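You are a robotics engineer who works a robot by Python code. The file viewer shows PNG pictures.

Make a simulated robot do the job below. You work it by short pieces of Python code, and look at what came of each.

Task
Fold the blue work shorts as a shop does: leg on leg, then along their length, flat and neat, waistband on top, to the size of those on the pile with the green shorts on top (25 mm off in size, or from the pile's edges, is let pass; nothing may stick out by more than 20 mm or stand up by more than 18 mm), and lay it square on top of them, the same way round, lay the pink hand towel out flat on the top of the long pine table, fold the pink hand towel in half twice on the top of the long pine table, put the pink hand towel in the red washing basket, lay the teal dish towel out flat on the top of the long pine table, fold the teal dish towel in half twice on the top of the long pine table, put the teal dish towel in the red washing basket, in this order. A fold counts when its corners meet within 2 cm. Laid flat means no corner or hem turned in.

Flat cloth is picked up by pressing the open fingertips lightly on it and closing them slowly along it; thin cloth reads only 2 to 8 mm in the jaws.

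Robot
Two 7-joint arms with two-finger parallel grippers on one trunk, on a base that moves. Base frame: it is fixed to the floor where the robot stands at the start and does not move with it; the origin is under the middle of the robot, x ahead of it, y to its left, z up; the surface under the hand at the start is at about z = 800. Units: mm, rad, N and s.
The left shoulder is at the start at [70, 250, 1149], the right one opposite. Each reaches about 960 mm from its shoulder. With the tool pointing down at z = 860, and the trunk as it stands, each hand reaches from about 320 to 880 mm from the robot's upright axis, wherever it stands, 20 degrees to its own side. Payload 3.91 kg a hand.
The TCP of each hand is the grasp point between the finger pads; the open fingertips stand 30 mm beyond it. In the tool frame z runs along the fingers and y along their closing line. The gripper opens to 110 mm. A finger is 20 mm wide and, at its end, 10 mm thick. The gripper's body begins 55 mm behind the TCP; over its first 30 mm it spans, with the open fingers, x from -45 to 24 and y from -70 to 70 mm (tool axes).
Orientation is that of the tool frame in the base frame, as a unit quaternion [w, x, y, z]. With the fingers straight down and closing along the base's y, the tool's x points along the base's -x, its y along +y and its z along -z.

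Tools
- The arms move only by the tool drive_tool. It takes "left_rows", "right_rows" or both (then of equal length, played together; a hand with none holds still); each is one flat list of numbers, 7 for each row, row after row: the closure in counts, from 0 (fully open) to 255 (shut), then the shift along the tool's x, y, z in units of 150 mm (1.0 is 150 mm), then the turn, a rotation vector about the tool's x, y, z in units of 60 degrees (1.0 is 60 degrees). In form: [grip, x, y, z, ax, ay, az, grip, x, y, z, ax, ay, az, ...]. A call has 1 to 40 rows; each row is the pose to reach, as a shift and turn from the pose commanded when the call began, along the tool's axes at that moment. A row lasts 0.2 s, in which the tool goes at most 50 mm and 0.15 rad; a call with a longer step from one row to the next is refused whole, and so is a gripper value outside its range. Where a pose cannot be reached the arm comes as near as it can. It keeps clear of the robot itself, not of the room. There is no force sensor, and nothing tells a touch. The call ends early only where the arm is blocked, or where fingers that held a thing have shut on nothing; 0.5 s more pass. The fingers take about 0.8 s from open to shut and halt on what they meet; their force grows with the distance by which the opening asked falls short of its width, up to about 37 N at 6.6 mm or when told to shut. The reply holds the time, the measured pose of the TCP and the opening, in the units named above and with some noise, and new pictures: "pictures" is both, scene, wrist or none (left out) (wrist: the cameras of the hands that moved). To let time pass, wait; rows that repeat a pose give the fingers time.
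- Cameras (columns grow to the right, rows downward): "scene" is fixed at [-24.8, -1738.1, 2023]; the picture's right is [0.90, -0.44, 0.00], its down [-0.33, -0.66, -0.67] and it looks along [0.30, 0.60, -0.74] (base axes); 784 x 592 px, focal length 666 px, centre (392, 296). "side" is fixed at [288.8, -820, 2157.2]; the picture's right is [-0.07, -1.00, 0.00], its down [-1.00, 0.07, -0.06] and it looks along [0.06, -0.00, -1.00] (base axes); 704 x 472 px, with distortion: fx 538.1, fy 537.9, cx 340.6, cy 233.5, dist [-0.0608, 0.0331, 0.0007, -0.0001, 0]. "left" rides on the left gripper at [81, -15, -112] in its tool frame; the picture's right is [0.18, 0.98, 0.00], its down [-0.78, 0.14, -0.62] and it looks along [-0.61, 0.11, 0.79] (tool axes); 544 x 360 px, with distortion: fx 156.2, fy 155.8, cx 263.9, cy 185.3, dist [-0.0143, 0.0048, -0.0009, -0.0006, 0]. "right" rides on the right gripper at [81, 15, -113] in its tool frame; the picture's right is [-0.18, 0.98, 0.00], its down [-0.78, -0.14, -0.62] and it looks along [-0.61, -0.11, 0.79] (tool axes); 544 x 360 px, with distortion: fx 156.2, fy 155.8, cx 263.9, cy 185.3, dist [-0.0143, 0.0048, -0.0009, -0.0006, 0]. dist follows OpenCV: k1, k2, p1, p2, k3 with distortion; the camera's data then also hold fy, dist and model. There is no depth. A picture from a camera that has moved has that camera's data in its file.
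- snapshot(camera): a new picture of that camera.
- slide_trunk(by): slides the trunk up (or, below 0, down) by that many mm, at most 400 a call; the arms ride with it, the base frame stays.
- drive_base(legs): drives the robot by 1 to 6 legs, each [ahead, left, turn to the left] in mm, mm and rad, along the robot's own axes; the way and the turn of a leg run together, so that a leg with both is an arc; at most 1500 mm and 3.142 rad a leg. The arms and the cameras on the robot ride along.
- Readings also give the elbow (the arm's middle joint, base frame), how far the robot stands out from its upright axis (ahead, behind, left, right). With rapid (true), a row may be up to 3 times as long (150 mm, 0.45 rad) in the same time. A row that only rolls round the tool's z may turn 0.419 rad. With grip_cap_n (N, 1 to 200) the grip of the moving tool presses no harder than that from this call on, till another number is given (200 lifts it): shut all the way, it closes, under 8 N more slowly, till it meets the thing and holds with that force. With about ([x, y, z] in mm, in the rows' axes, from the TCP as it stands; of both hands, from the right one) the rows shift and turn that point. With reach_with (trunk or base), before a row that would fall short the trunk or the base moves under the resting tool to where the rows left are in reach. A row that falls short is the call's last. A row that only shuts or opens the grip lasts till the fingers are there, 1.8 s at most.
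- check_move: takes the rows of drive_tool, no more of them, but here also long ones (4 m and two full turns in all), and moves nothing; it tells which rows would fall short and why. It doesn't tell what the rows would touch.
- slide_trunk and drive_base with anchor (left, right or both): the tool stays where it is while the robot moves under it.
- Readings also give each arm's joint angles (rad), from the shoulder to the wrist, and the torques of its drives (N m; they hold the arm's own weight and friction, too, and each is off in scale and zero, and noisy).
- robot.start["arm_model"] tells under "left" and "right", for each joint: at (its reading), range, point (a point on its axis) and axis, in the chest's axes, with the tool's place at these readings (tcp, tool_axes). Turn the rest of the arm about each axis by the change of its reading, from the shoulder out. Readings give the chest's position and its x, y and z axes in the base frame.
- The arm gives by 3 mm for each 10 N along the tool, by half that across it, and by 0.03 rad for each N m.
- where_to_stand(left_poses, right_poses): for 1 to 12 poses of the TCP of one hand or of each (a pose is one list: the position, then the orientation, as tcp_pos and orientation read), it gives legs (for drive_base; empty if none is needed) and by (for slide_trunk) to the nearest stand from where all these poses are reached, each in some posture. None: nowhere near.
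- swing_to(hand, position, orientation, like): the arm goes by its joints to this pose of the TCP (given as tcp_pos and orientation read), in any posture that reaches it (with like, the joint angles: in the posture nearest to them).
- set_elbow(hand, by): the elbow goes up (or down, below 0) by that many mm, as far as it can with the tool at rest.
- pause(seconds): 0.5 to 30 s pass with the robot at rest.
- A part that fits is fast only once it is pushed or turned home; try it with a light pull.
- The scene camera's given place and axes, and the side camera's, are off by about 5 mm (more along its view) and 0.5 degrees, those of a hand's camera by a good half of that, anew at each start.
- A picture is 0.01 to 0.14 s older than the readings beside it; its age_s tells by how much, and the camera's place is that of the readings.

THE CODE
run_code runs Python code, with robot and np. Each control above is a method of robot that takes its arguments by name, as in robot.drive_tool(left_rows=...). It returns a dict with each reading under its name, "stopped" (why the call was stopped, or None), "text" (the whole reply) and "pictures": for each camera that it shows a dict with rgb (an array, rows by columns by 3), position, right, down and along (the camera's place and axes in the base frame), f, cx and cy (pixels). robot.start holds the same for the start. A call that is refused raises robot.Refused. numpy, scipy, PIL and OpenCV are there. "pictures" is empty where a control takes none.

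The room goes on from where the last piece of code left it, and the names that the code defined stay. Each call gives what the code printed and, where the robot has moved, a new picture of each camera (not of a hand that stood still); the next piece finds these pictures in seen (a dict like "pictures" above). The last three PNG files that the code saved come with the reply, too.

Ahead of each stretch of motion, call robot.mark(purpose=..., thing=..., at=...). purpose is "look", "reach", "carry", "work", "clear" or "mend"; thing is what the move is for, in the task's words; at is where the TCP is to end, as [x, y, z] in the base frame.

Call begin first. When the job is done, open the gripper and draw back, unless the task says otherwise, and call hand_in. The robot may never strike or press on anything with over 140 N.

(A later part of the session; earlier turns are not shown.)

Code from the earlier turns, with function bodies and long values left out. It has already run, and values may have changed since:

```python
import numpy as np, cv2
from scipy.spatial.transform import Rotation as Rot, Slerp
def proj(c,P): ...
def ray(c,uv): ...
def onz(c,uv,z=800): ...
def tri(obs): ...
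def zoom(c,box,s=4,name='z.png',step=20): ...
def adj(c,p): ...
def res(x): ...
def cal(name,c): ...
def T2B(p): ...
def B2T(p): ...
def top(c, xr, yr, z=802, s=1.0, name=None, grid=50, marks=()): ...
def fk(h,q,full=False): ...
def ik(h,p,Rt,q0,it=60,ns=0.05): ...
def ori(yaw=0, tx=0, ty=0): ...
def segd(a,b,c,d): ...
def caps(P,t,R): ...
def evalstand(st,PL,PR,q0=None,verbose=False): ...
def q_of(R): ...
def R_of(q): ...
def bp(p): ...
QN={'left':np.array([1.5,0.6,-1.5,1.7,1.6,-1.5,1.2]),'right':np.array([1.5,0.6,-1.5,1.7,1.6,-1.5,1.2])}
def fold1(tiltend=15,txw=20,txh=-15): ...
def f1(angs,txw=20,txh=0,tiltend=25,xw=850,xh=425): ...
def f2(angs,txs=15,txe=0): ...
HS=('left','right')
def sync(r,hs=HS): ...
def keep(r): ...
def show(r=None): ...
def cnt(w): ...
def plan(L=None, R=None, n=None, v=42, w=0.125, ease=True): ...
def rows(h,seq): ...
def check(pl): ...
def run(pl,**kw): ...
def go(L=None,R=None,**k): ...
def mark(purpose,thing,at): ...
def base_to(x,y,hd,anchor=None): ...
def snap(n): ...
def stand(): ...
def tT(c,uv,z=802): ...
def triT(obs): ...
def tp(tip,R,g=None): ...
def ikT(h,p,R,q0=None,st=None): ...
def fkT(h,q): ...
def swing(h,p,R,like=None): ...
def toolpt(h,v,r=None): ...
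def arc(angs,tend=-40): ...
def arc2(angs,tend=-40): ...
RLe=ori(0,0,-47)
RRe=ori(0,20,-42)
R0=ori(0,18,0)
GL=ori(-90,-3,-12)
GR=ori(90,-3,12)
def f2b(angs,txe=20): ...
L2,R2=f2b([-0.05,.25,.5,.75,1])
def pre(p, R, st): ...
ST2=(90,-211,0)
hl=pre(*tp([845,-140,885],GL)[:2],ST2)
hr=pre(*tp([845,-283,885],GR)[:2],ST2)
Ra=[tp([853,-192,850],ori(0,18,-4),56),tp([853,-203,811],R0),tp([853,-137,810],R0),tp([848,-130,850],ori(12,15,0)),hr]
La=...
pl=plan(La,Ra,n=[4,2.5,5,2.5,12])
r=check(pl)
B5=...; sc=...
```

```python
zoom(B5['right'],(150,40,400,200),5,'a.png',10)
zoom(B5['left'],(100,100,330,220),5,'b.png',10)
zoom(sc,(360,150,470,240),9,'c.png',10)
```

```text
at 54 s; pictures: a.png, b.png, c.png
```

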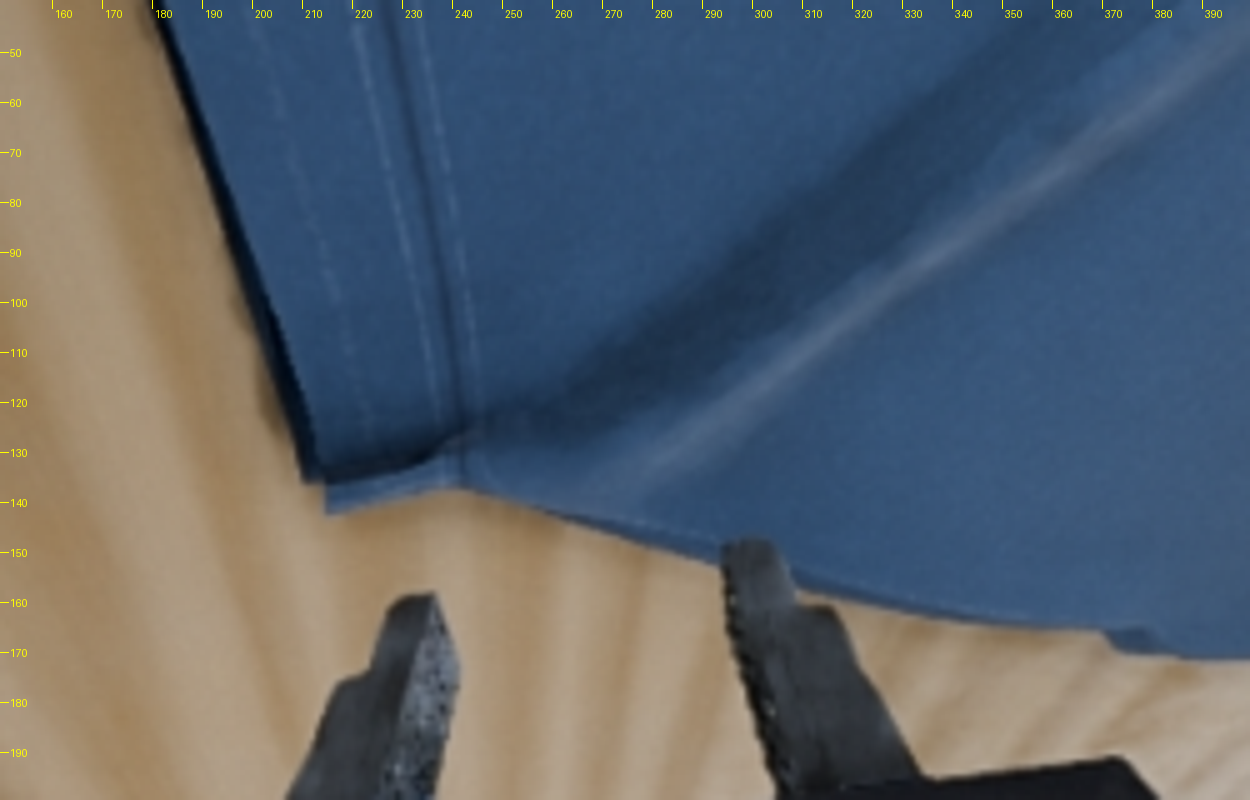

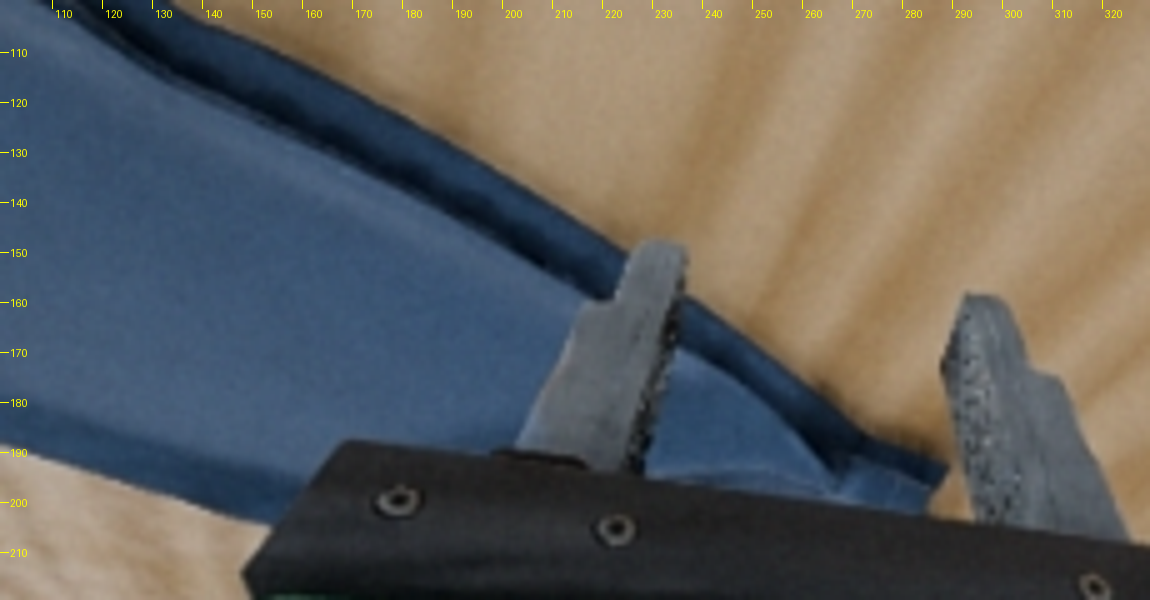

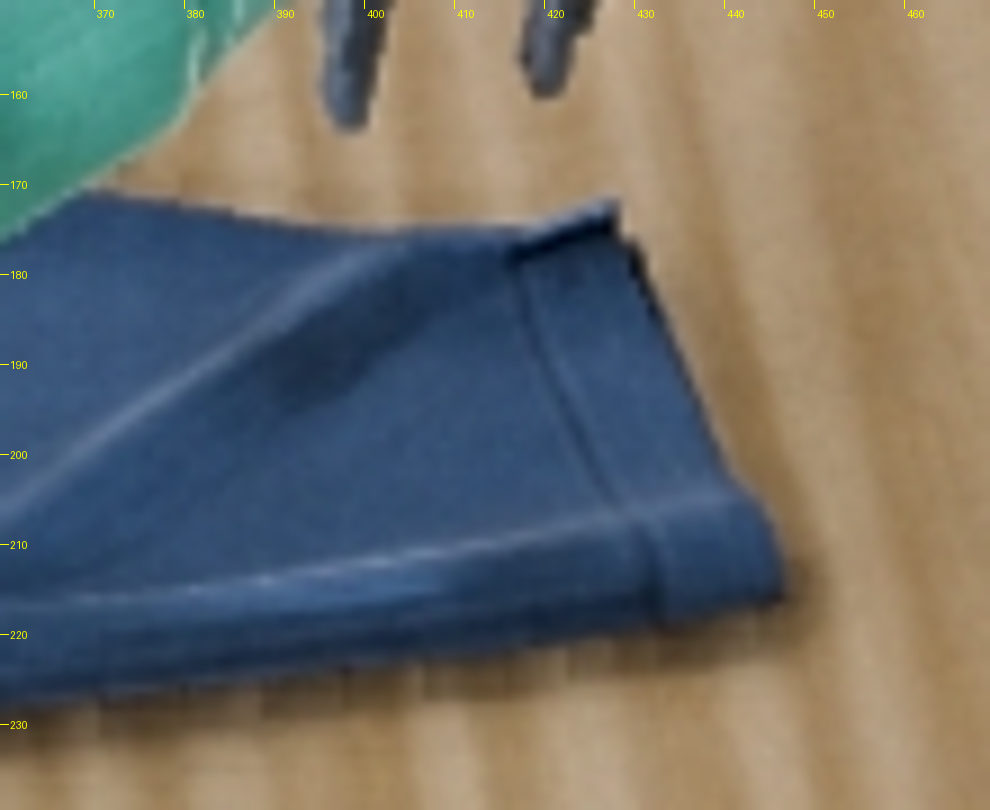

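```python
mark('reach','blue work shorts',[848,-270,914])
r=base_to(100,-200,0); show()
B6={h:snap(h) for h in HS}; sc=snap('scene'); sd=snap('side')
top(B6['left'],(700,950),(-350,0),z=806,s=2.5,name='a.png')
top(B6['right'],(700,950),(-350,0),z=806,s=2.5,name='b.png')
top(sd,(330,930),(-400,100),z=808,s=1.6,name='c.png')
```

```text
left [ 856.2 -116.6  914.4] dev [0. 0. 0.] rot [0. 0. 0.] w 57.0 q [ 1.44  0.27 -1.42  0.95  1.6  -1.5  -0.9 ] tq [30.   0.2  6.7  2.1 -0.3  0.5 -0.1] el [ 558.  137. 1100.]
right [ 858.4 -272.4  914.6] dev [0. 0. 0.] rot [0. 0. 0.] w 55.6 q [ 1.45  0.25 -1.45  0.93  1.62 -1.48 -0.9 ] tq [29.1  1.3  8.1  2.   0.   0.1  0. ] el [ 563. -529. 1106.]
t 55.4 stopped None base [ 101. -199.] 0.1 chest z 1148.8
at 55 s; pictures: scene, right, left, side, a.png, b.png, c.png
```

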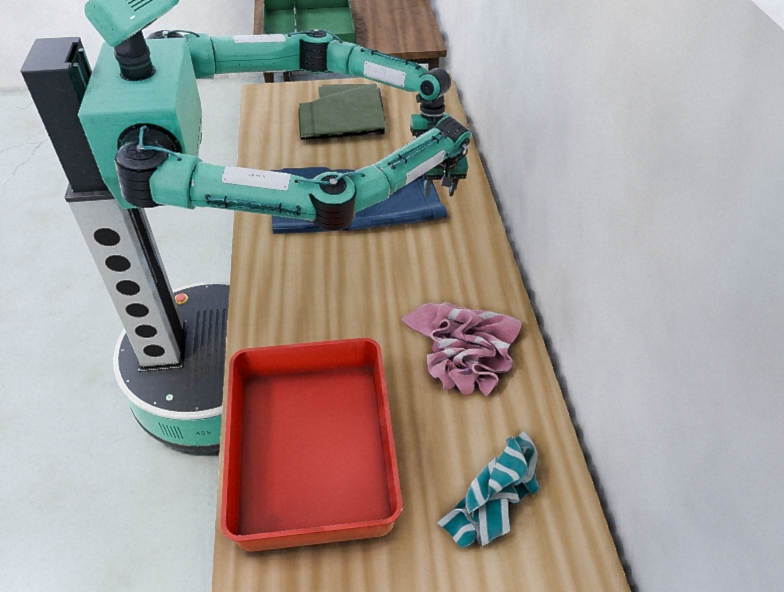

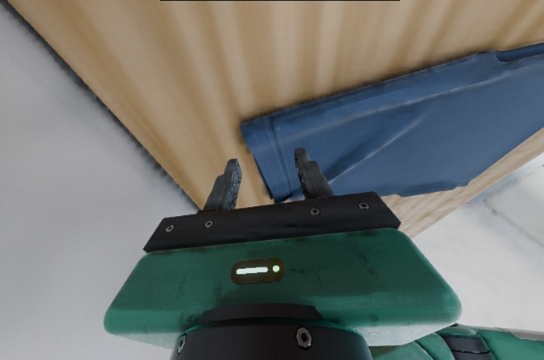

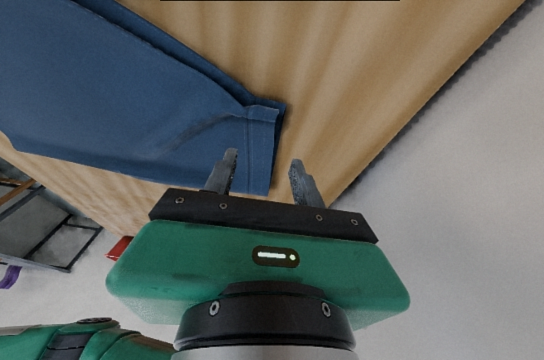

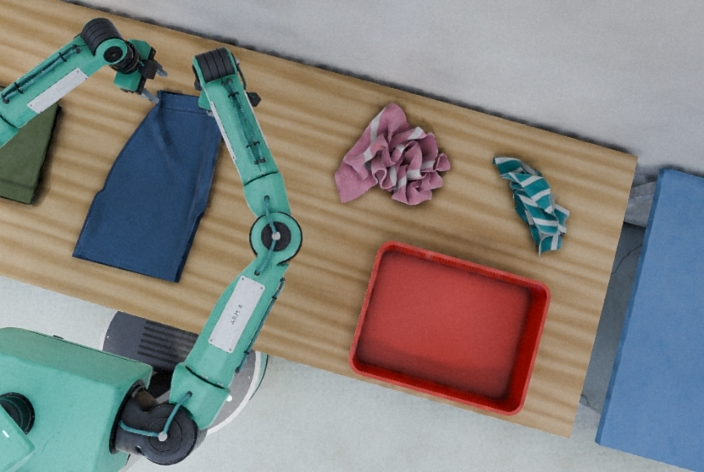

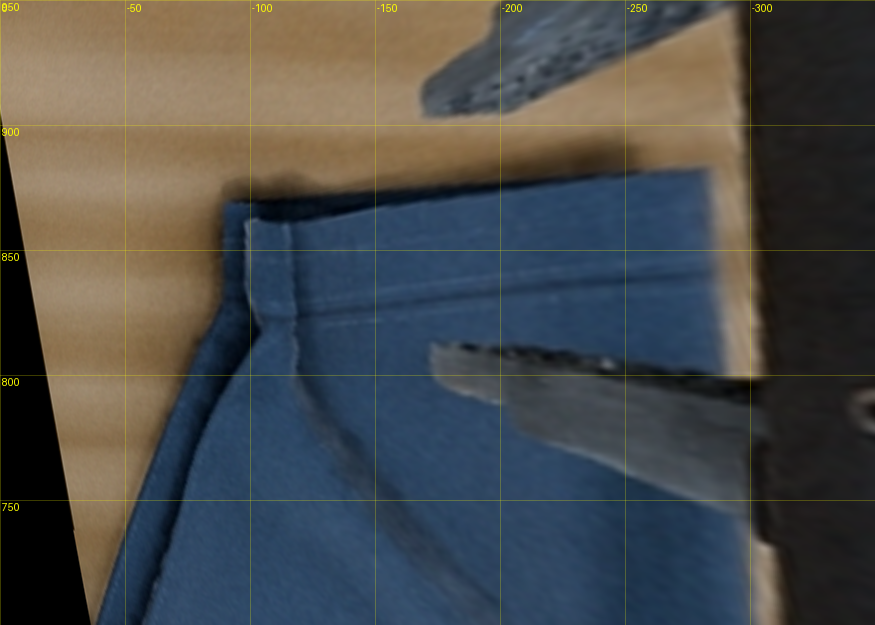

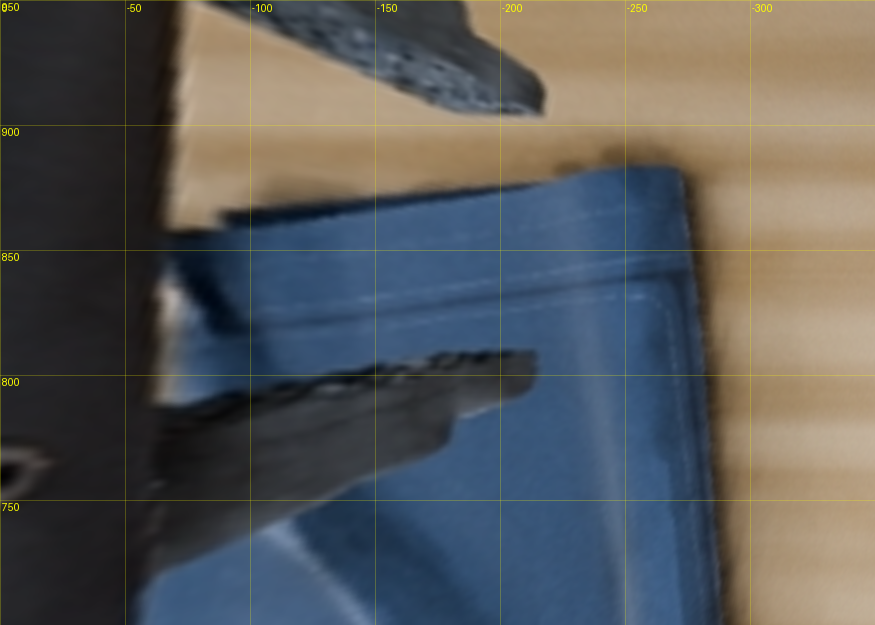

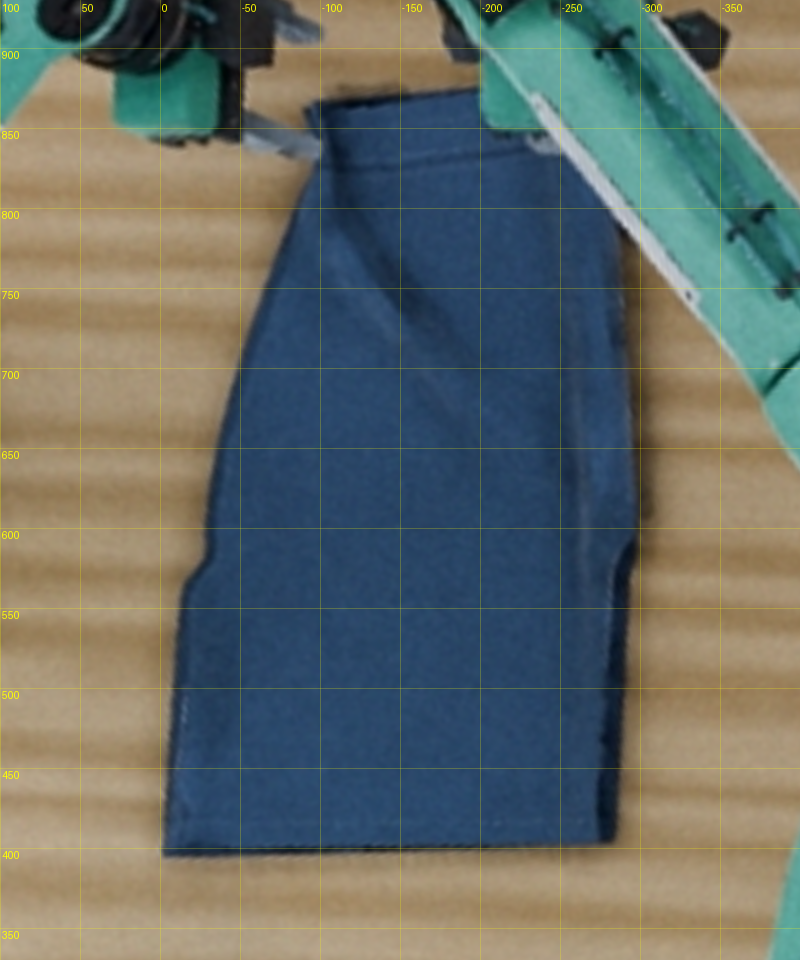

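```python
GR=ori(94,-4,13); GL=ori(-86,-4,-13); SL=ori(-86,0,-13)
mark('mend','blue work shorts',[812,-72,838])
La=[tp([818,-138,850],SL),tp([815,-140,809],SL),tp([811,-78,808],SL),tp([815,-72,835],SL),tp([842,-118,850],GL)]
Ra=[tp([857,-254,840],GR),tp([857,-252,802],GR),(None,),(None,),(None,)]
pl=plan(La,Ra,n=[3,4,6,2,4]); r=check(pl)
if 'every row' in r['text']:
    run(pl); show()
    B7={h:snap(h) for h in HS}; sc=snap('scene'); sd=snap('side')
    zoom(B7['left'],(150,60,400,220),4,'a.png',10)
    zoom(B7['right'],(150,60,400,220),4,'b.png',10)
```

```text
check 19 rows: every row is in reach
left [ 843.2 -111.   879.2] dev [-0.8  0.2  0. ] rot [ 0.1 -0.   0. ] w 54.9 q [ 1.39  0.3  -1.43  1.    1.59 -1.46 -0.83] tq [29.5 -0.1  7.2  1.7 -0.1  0.3 -0.2] el [ 552.  149. 1081.]
right [ 859.  -257.7  833.7] dev [-0.1  1.   2.5] rot [ 0.   0.4 -0. ] w 55.6 q [ 1.34  0.18 -1.45  0.81  1.58 -1.4  -1.04] tq [25.   1.4  5.7  2.3 -0.6  0.2 -0. ] el [ 561. -502. 1062.]
t 59.7 stopped None base [ 101. -199.] 0.1 chest z 1148.7
at 60 s; pictures: scene, right, left, side, a.png, b.png
```

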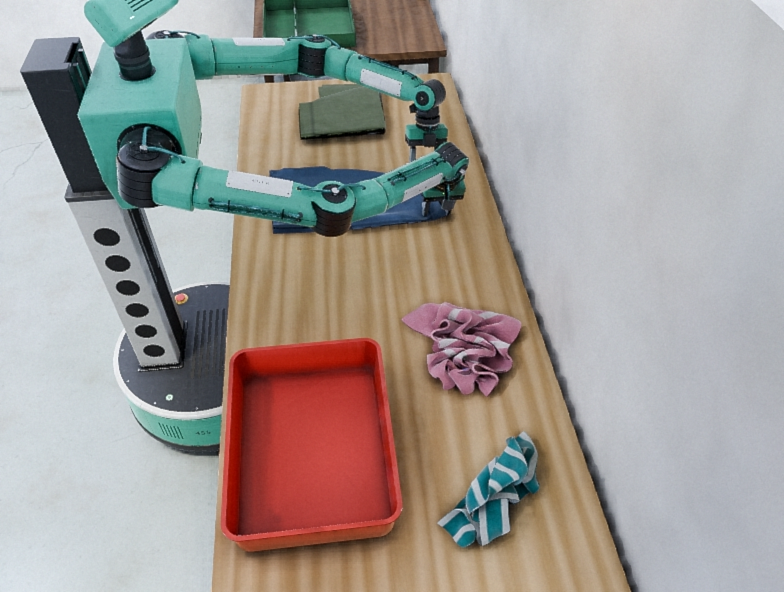

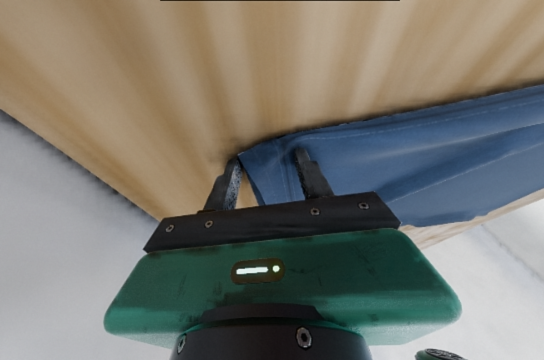

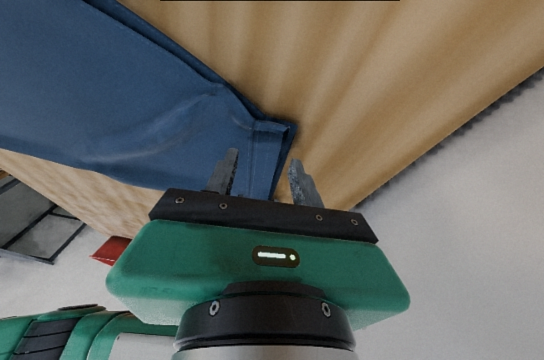

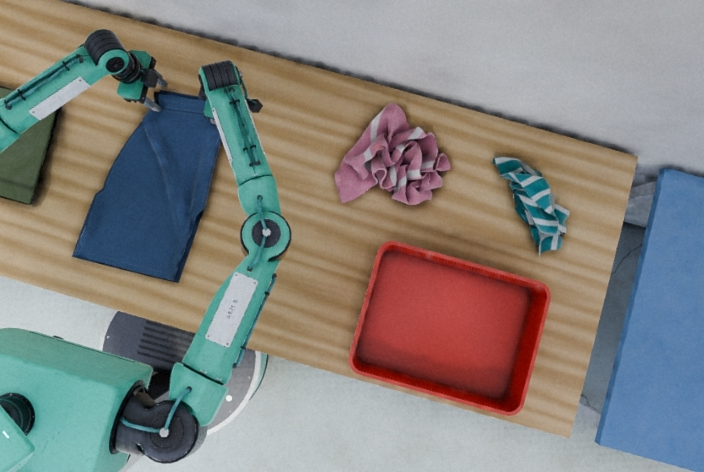

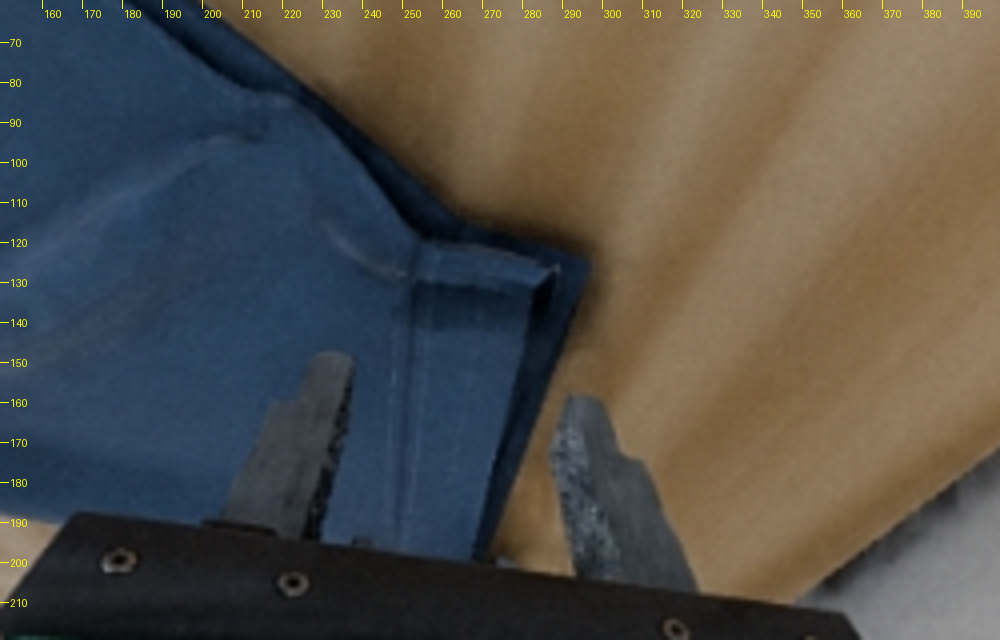

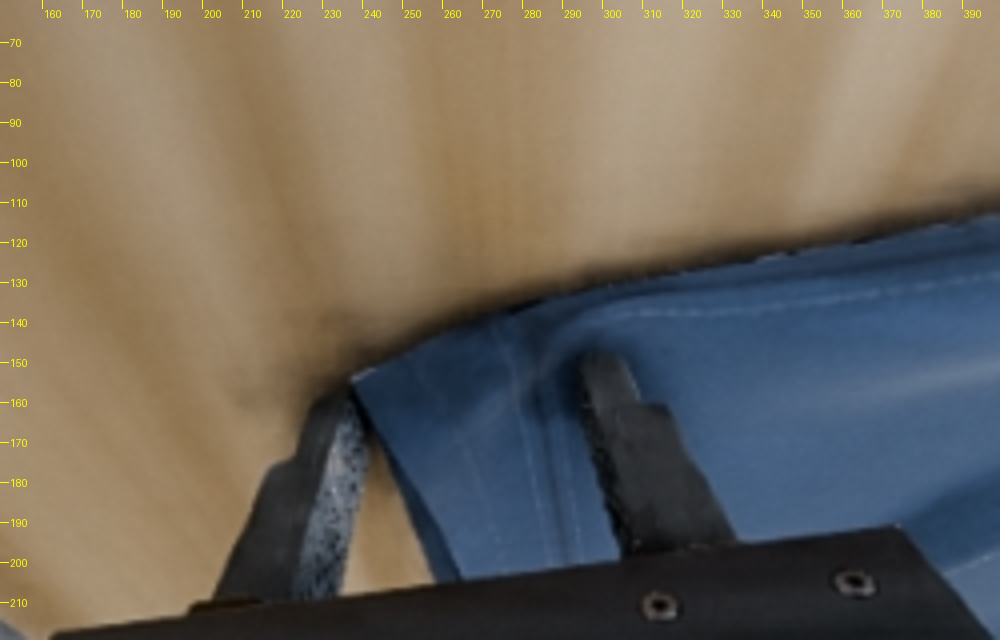

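```python
zoom(B7['left'],(220,95,320,175),10,'a.png',10)
top(B7['left'],(700,950),(-350,0),z=803,s=2.5,name='b.png')
zoom(sd,(130,70,240,150),9,'c.png',10)
```

```text
at 60 s; pictures: a.png, b.png, c.png
```

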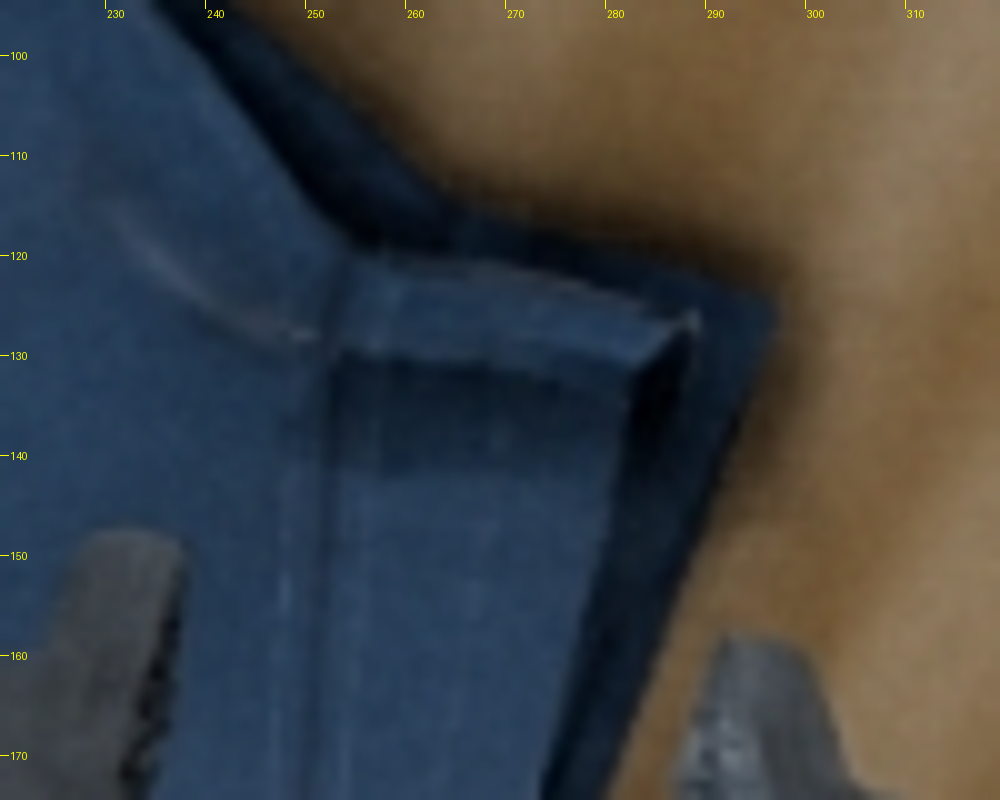

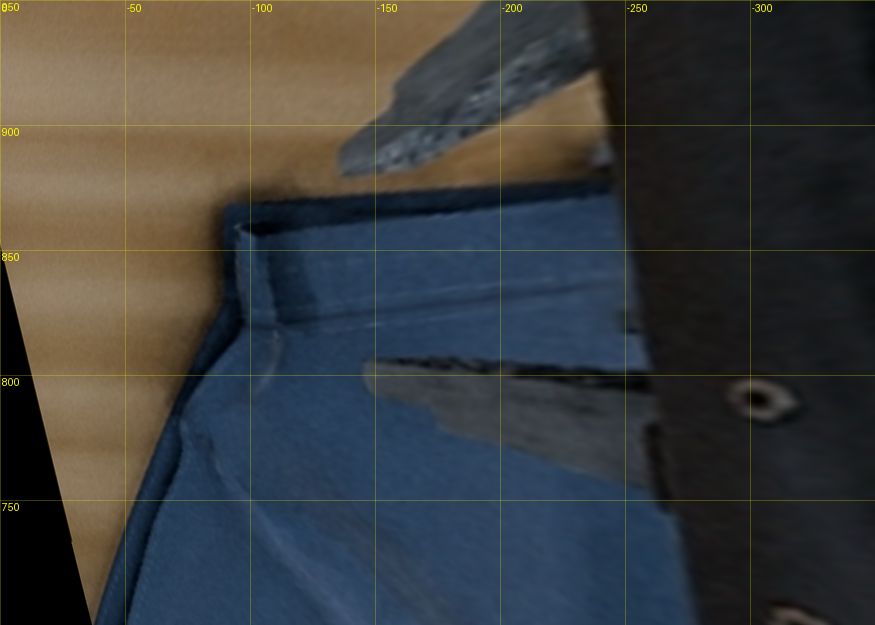

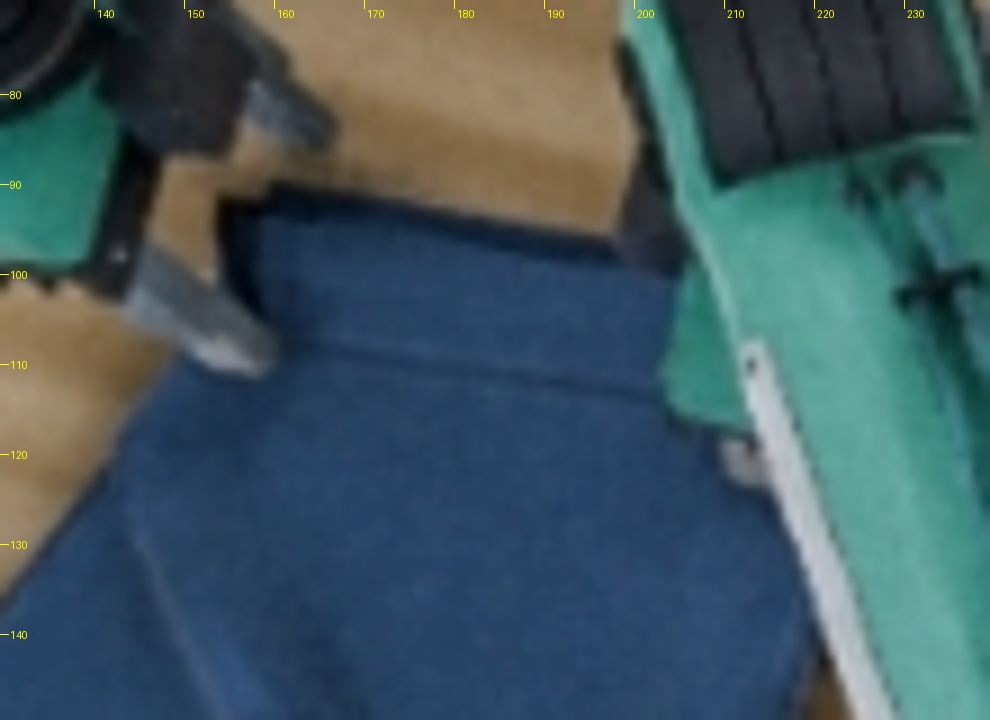

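```python
mark('reach','blue work shorts',[846,-121,833])
go(L=[tp([844,-128,803],GL,59)],n=[4]); show()
go(L=[tp([825,-129,804],GL,0),(None,)],R=[tp([838,-253,803],GR,0),(None,)],n=[7,1],grip_cap_n=18); show()
B8={h:snap(h) for h in HS}
zoom(B8['left'],(190,100,350,220),6,'a.png',10)
zoom(B8['right'],(190,100,350,220),6,'b.png',10)
```

```text
left [ 846.4 -120.6  834. ] dev [0.3 0.7 1.8] rot [ 0.1 -0.   0.2] w 58.1 q [ 1.33  0.25 -1.43  0.92  1.56 -1.4  -0.87] tq [26.1 -1.2  5.   2.  -0.4  0.6 -0.2] el [ 552.  132. 1057.]
right [ 858.9 -257.7  833.7] dev [-0.2  1.   2.5] rot [ 0.   0.4 -0. ] w 55.6 q [ 1.34  0.18 -1.45  0.81  1.58 -1.4  -1.04] tq [24.9  0.9  5.5  2.2 -0.5  0.  -0.1] el [ 561. -502. 1062.]
t 60.9 stopped None base [ 101. -199.] 0.1 chest z 1148.8
left [ 826.6 -122.6  835.7] dev [-0.5 -0.4  2.5] rot [-0.4  0.  -0.1] w 10.1 q [ 1.31  0.3  -1.43  1.03  1.55 -1.4  -0.81] tq [23.7  1.7  4.9  2.  -0.6  0.2 -0.1] el [ 546.  150. 1054.]
right [ 840.  -259.3  835.9] dev [-0.1  0.4  3.7] rot [-0.1  0.2 -0.1] w 11.9 q [ 1.34  0.24 -1.47  0.94  1.59 -1.38 -0.97] tq [23.4  1.4  5.2  1.6 -0.6 -0.1  0.1] el [ 557. -525. 1063.]
t 63.9 stopped None base [ 101. -199.] 0.1 chest z 1149.7
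at 64 s; pictures: scene, right, left, side, a.png, b.png
```

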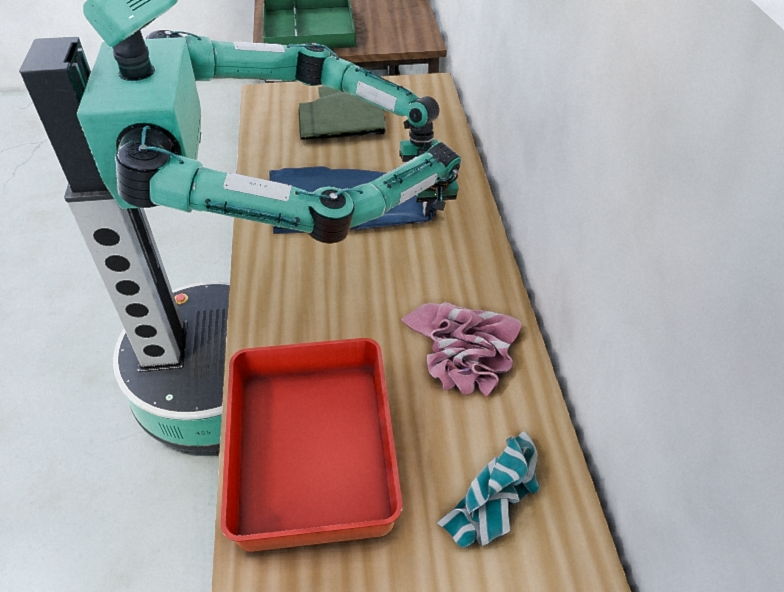

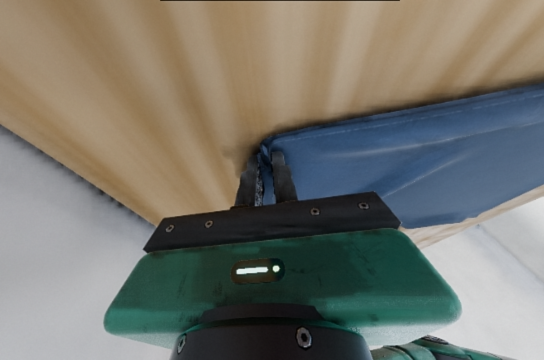

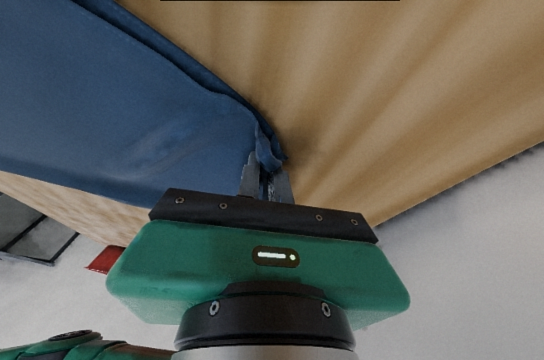

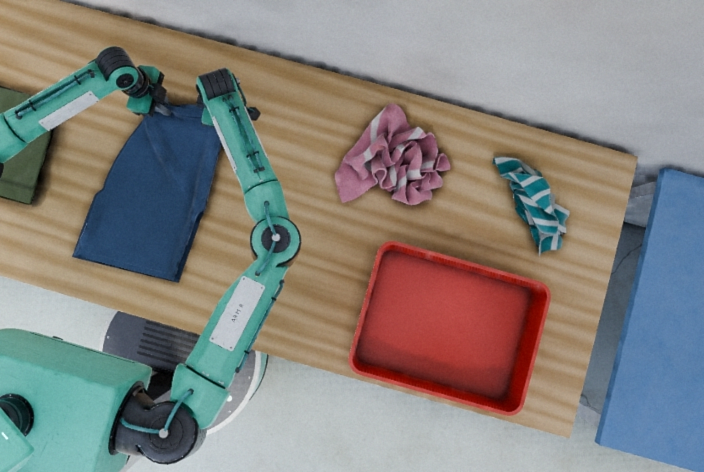

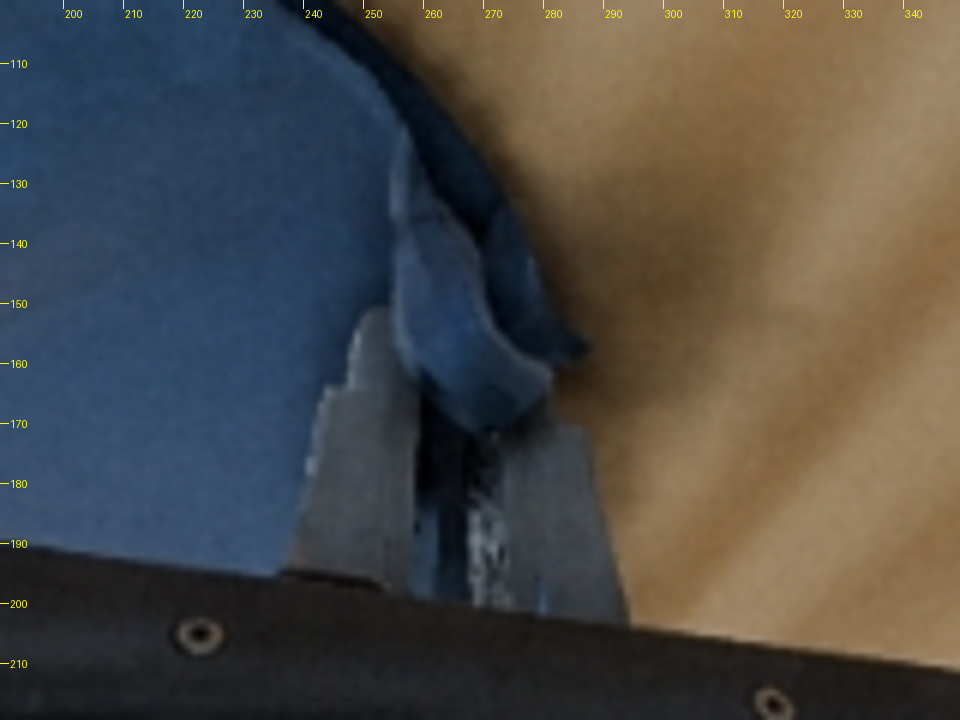

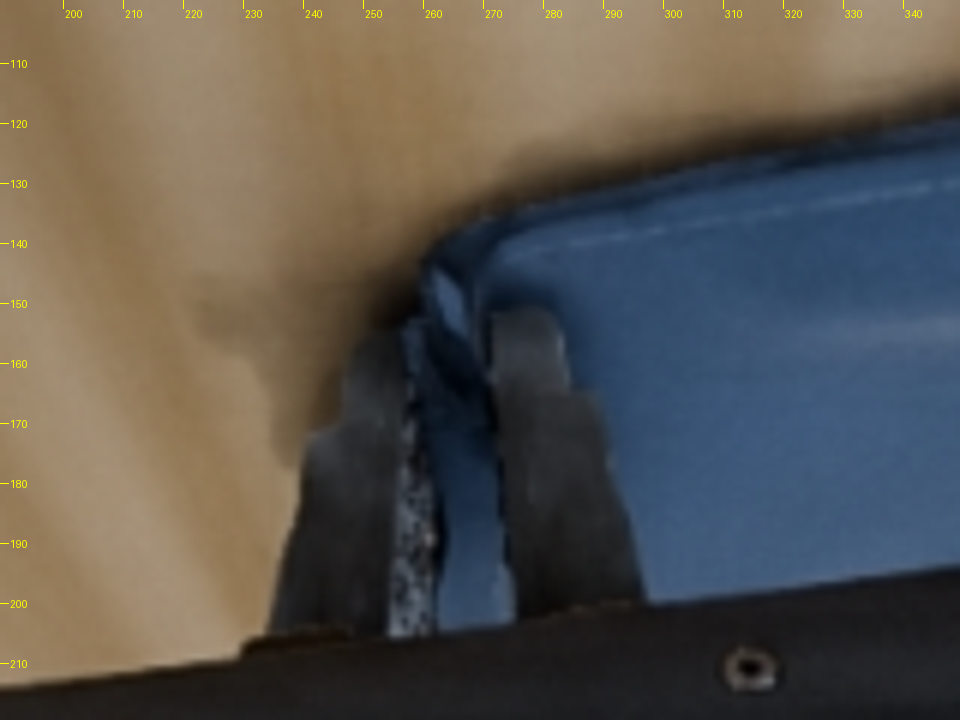

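```python
def wpose(x,z,yc,tx,rot):
    # waist held at mid point (x,yc), line turned by rot degrees
    d=62.5*np.array([-np.sin(np.radians(rot)),np.cos(np.radians(rot)),0]); c=np.array([x,yc,z])
    return tp(c+d,ori(-90+rot*0.7,tx,-13)),tp(c-d,ori(90+rot*0.7,tx,13))
wl=[wpose(800,842,-196,-3,5.5),wpose(745,900,-204,0,4.5),wpose(680,964,-212,8,3)]
pl=plan([w[0] for w in wl],[w[1] for w in wl],v=30); r=check(pl)
we=[wpose(520,964,-214,8,3),wpose(450,892,-220,28,2.5),wpose(385,826,-223,45,2)]
for st in[(-60,-199,0,1149),(-60,-199,0,1200),(-90,-199,0,1149)]: print(evalstand(st,[w[0] for w in we],[w[1] for w in we],QN,True))
mark('work','blue work shorts',[520,-214,994])
if 'every row' in r['text']:
    run(pl); show()
    sc=snap('scene'); zoom(sc,(240,90,480,260),4,'c.png')
```

```text
check 10 rows: every row is in reach
 l e0 [ 1.57  0.55 -1.5   1.82  1.52 -1.38 -0.26] el[ 358.  244. 1150.] r e0 [ 1.55  0.62 -1.48  1.83  1.53 -1.39 -0.4 ] el[ 343. -663. 1147.] 80
 l e0 [ 1.44  0.59 -1.65  2.21  0.89 -1.33  0.16] el[ 346.  260. 1104.] r e0 [ 1.38  0.73 -1.58  2.25  0.89 -1.31 -0.01] el[ 313. -698. 1092.] 78
 l e0 [ 0.93  0.56 -1.59  2.37  0.12 -1.6   0.16] el[287. 248. 941.] r e0 [ 0.83  0.73 -1.49  2.43  0.11 -1.49  0.01] el[ 239. -699.  943.] 75
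(0, 75, np.float64(0.09), 114)
 l e0 [ 1.49  0.55 -1.54  1.82  1.44 -1.32 -0.26] el[ 357.  245. 1174.] r e0 [ 1.49  0.62 -1.53  1.83  1.45 -1.32 -0.4 ] el[ 342. -664. 1175.] 80
 l e0 [ 1.27  0.59 -1.61  2.17  0.74 -1.34  0.12] el[ 334.  260. 1098.] r e0 [ 1.21  0.72 -1.54  2.21  0.75 -1.3  -0.05] el[ 300. -697. 1092.] 78
 l e0 [ 0.68  0.57 -1.47  2.28 -0.04 -1.5   0.02] el[227. 252. 931.] r e0 [ 0.63  0.72 -1.4   2.34 -0.03 -1.39 -0.07] el[ 194. -698.  951.] 75
(0, 75, np.float64(0.18), 113)
 l e0 [ 1.56  0.52 -1.49  1.72  1.52 -1.39 -0.33] el[ 334.  234. 1147.] r e0 [ 1.55  0.59 -1.48  1.73  1.54 -1.39 -0.47] el[ 320. -652. 1146.] 80
 l e0 [ 1.42  0.59 -1.61  2.13  0.91 -1.31  0.08] el[ 316.  259. 1098.] r e0 [ 1.37  0.72 -1.56  2.16  0.91 -1.28 -0.08] el[ 285. -695. 1090.] 78
 l e0 [ 0.96  0.57 -1.57  2.31  0.17 -1.53  0.13] el[262. 252. 951.] r e0 [ 0.88  0.73 -1.47  2.36  0.16 -1.43 -0.  ] el[ 218. -700.  954.] 75
(0, 75, np.float64(0.15), 144)
left [ 673.  -143.1  993. ] dev [ 0.4 -0.2  0.1] rot [-0.2  0.2  0. ] w 8.0 q [ 1.49  0.56 -1.39  1.85  1.47 -1.46 -0.25] tq [22.7  0.2  8.4  0.6 -0.4  0.4 -0.1] el [ 519.  245. 1124.]
right [ 678.3 -280.9  993.3] dev [-0.8  0.2  0.4] rot [ 0.1 -0.1  0.1] w 11.5 q [ 1.51  0.62 -1.42  1.86  1.49 -1.44 -0.36] tq [22.8  1.2 10.5  1.1 -0.2  0.1  0. ] el [ 511. -665. 1132.]
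t 66.4 stopped None base [ 101. -199.] 0.1 chest z 1149.0
at 67 s; pictures: scene, right, left, side, c.png
```

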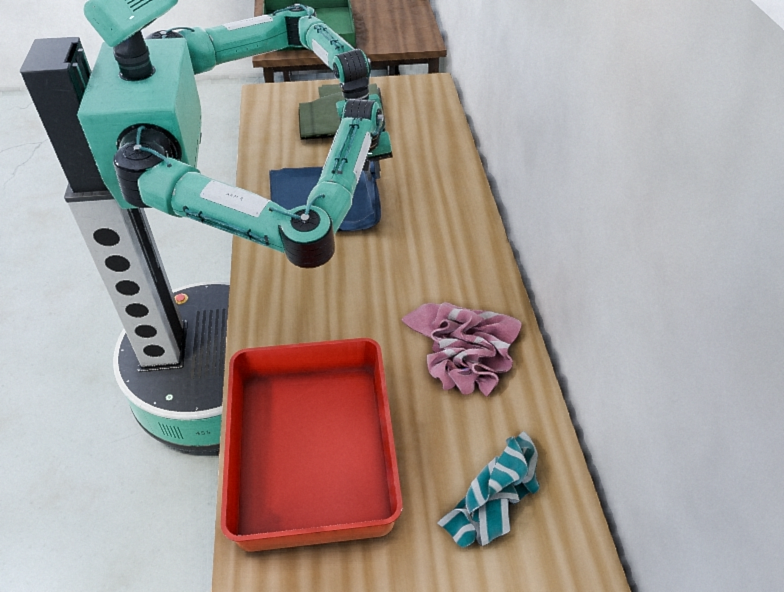

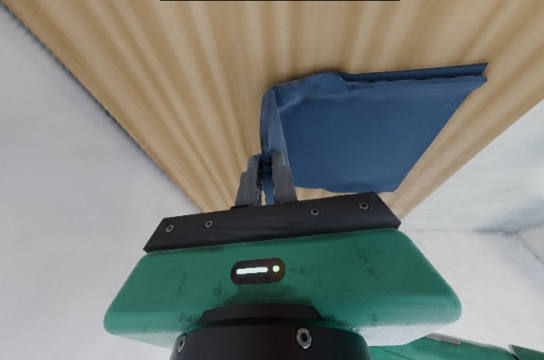

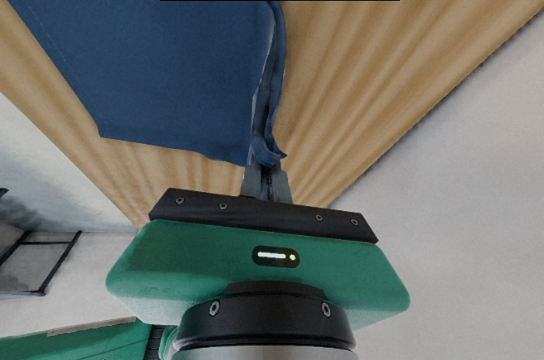

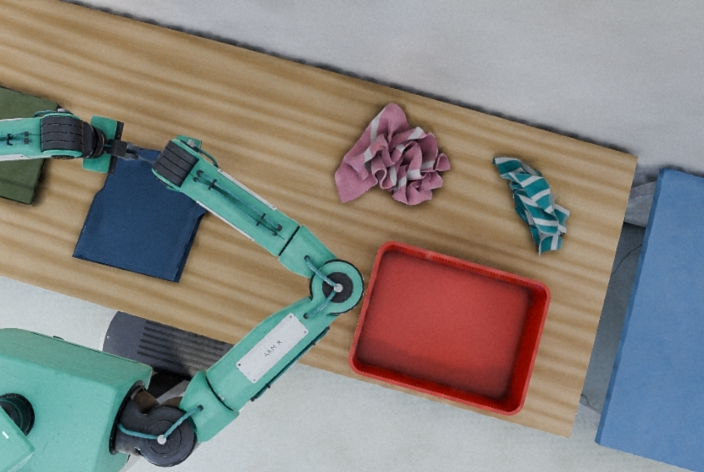

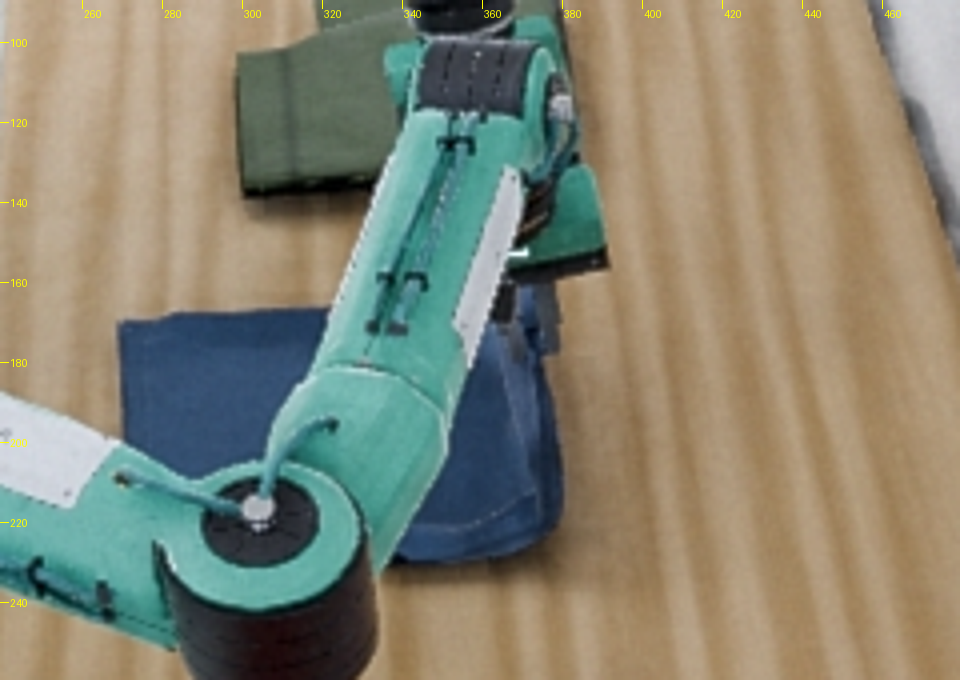

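```python
r=base_to(-58,-201,0); show()
we=[wpose(450,897,-220,24,2.5),wpose(392,836,-223,37,2)]
print(evalstand(stand(),[w[0] for w in we],[w[1] for w in we],QN,True))
pl=plan([w[0] for w in we],[w[1] for w in we],v=26); r=check(pl)
mark('work','blue work shorts',[374,-223,860])
if 'every row' in r['text']:
    run(pl); show()
    B9={h:snap(h) for h in HS}; sc=snap('scene'); sd=snap('side')
    top(sd,(250,750),(-400,100),z=815,s=1.8,name='a.png')
    zoom(B9['left'],(100,0,544,230),3,'b.png');zoom(B9['right'],(0,0,444,230),3,'c.png')
```

```text
left [ 517.1 -148.2  992. ] dev [0. 0. 0.] rot [0. 0. 0.] w 8.0 q [ 1.49  0.56 -1.4   1.85  1.47 -1.46 -0.25] tq [23.6  0.7  8.4  0.9 -0.5  0.3 -0. ] el [ 365.  241. 1125.]
right [ 522.  -286.3  992.3] dev [0. 0. 0.] rot [0. 0. 0.] w 11.5 q [ 1.51  0.62 -1.42  1.86  1.49 -1.44 -0.36] tq [22.8  1.5 10.4  1.2 -0.3  0.   0.1] el [ 351. -669. 1131.]
t 68.8 stopped None base [ -55. -202.] -0.1 chest z 1148.9
 l e0 [ 1.47  0.6  -1.64  2.2   1.   -1.32  0.13] el[ 351.  260. 1114.] r e0 [ 1.43  0.72 -1.59  2.22  1.   -1.3  -0.03] el[ 322. -698. 1106.] 79
 l e0 [ 1.16  0.57 -1.68  2.37  0.41 -1.52  0.28] el[ 330.  249. 1009.] r e0 [ 1.05  0.73 -1.57  2.41  0.39 -1.46  0.09] el[ 281. -701.  996.] 77
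(0, 77, np.float64(0.1), 139)
check 10 rows: every row is in reach
left [ 370.9 -153.9  859.7] dev [-1.   0.3  0.5] rot [ 0.1  0.1 -0.1] w 7.3 q [ 1.21  0.57 -1.74  2.39  0.42 -1.52  0.33] tq [17.2  1.4  6.   4.9 -1.   0.2 -0.2] el [ 340.  246. 1024.]
right [ 376.  -291.2  860.2] dev [-0.3  0.6  1. ] rot [ 0.2  0.3 -0. ] w 11.2 q [ 1.2   0.7  -1.71  2.43  0.41 -1.45  0.21] tq [15.9  3.   7.5  4.6 -0.8 -0.1  0. ] el [ 308. -698. 1029.]
t 71.4 stopped None base [ -55. -202.] -0.1 chest z 1147.9
at 71 s; pictures: scene, right, left, side, a.png, b.png, c.png
```

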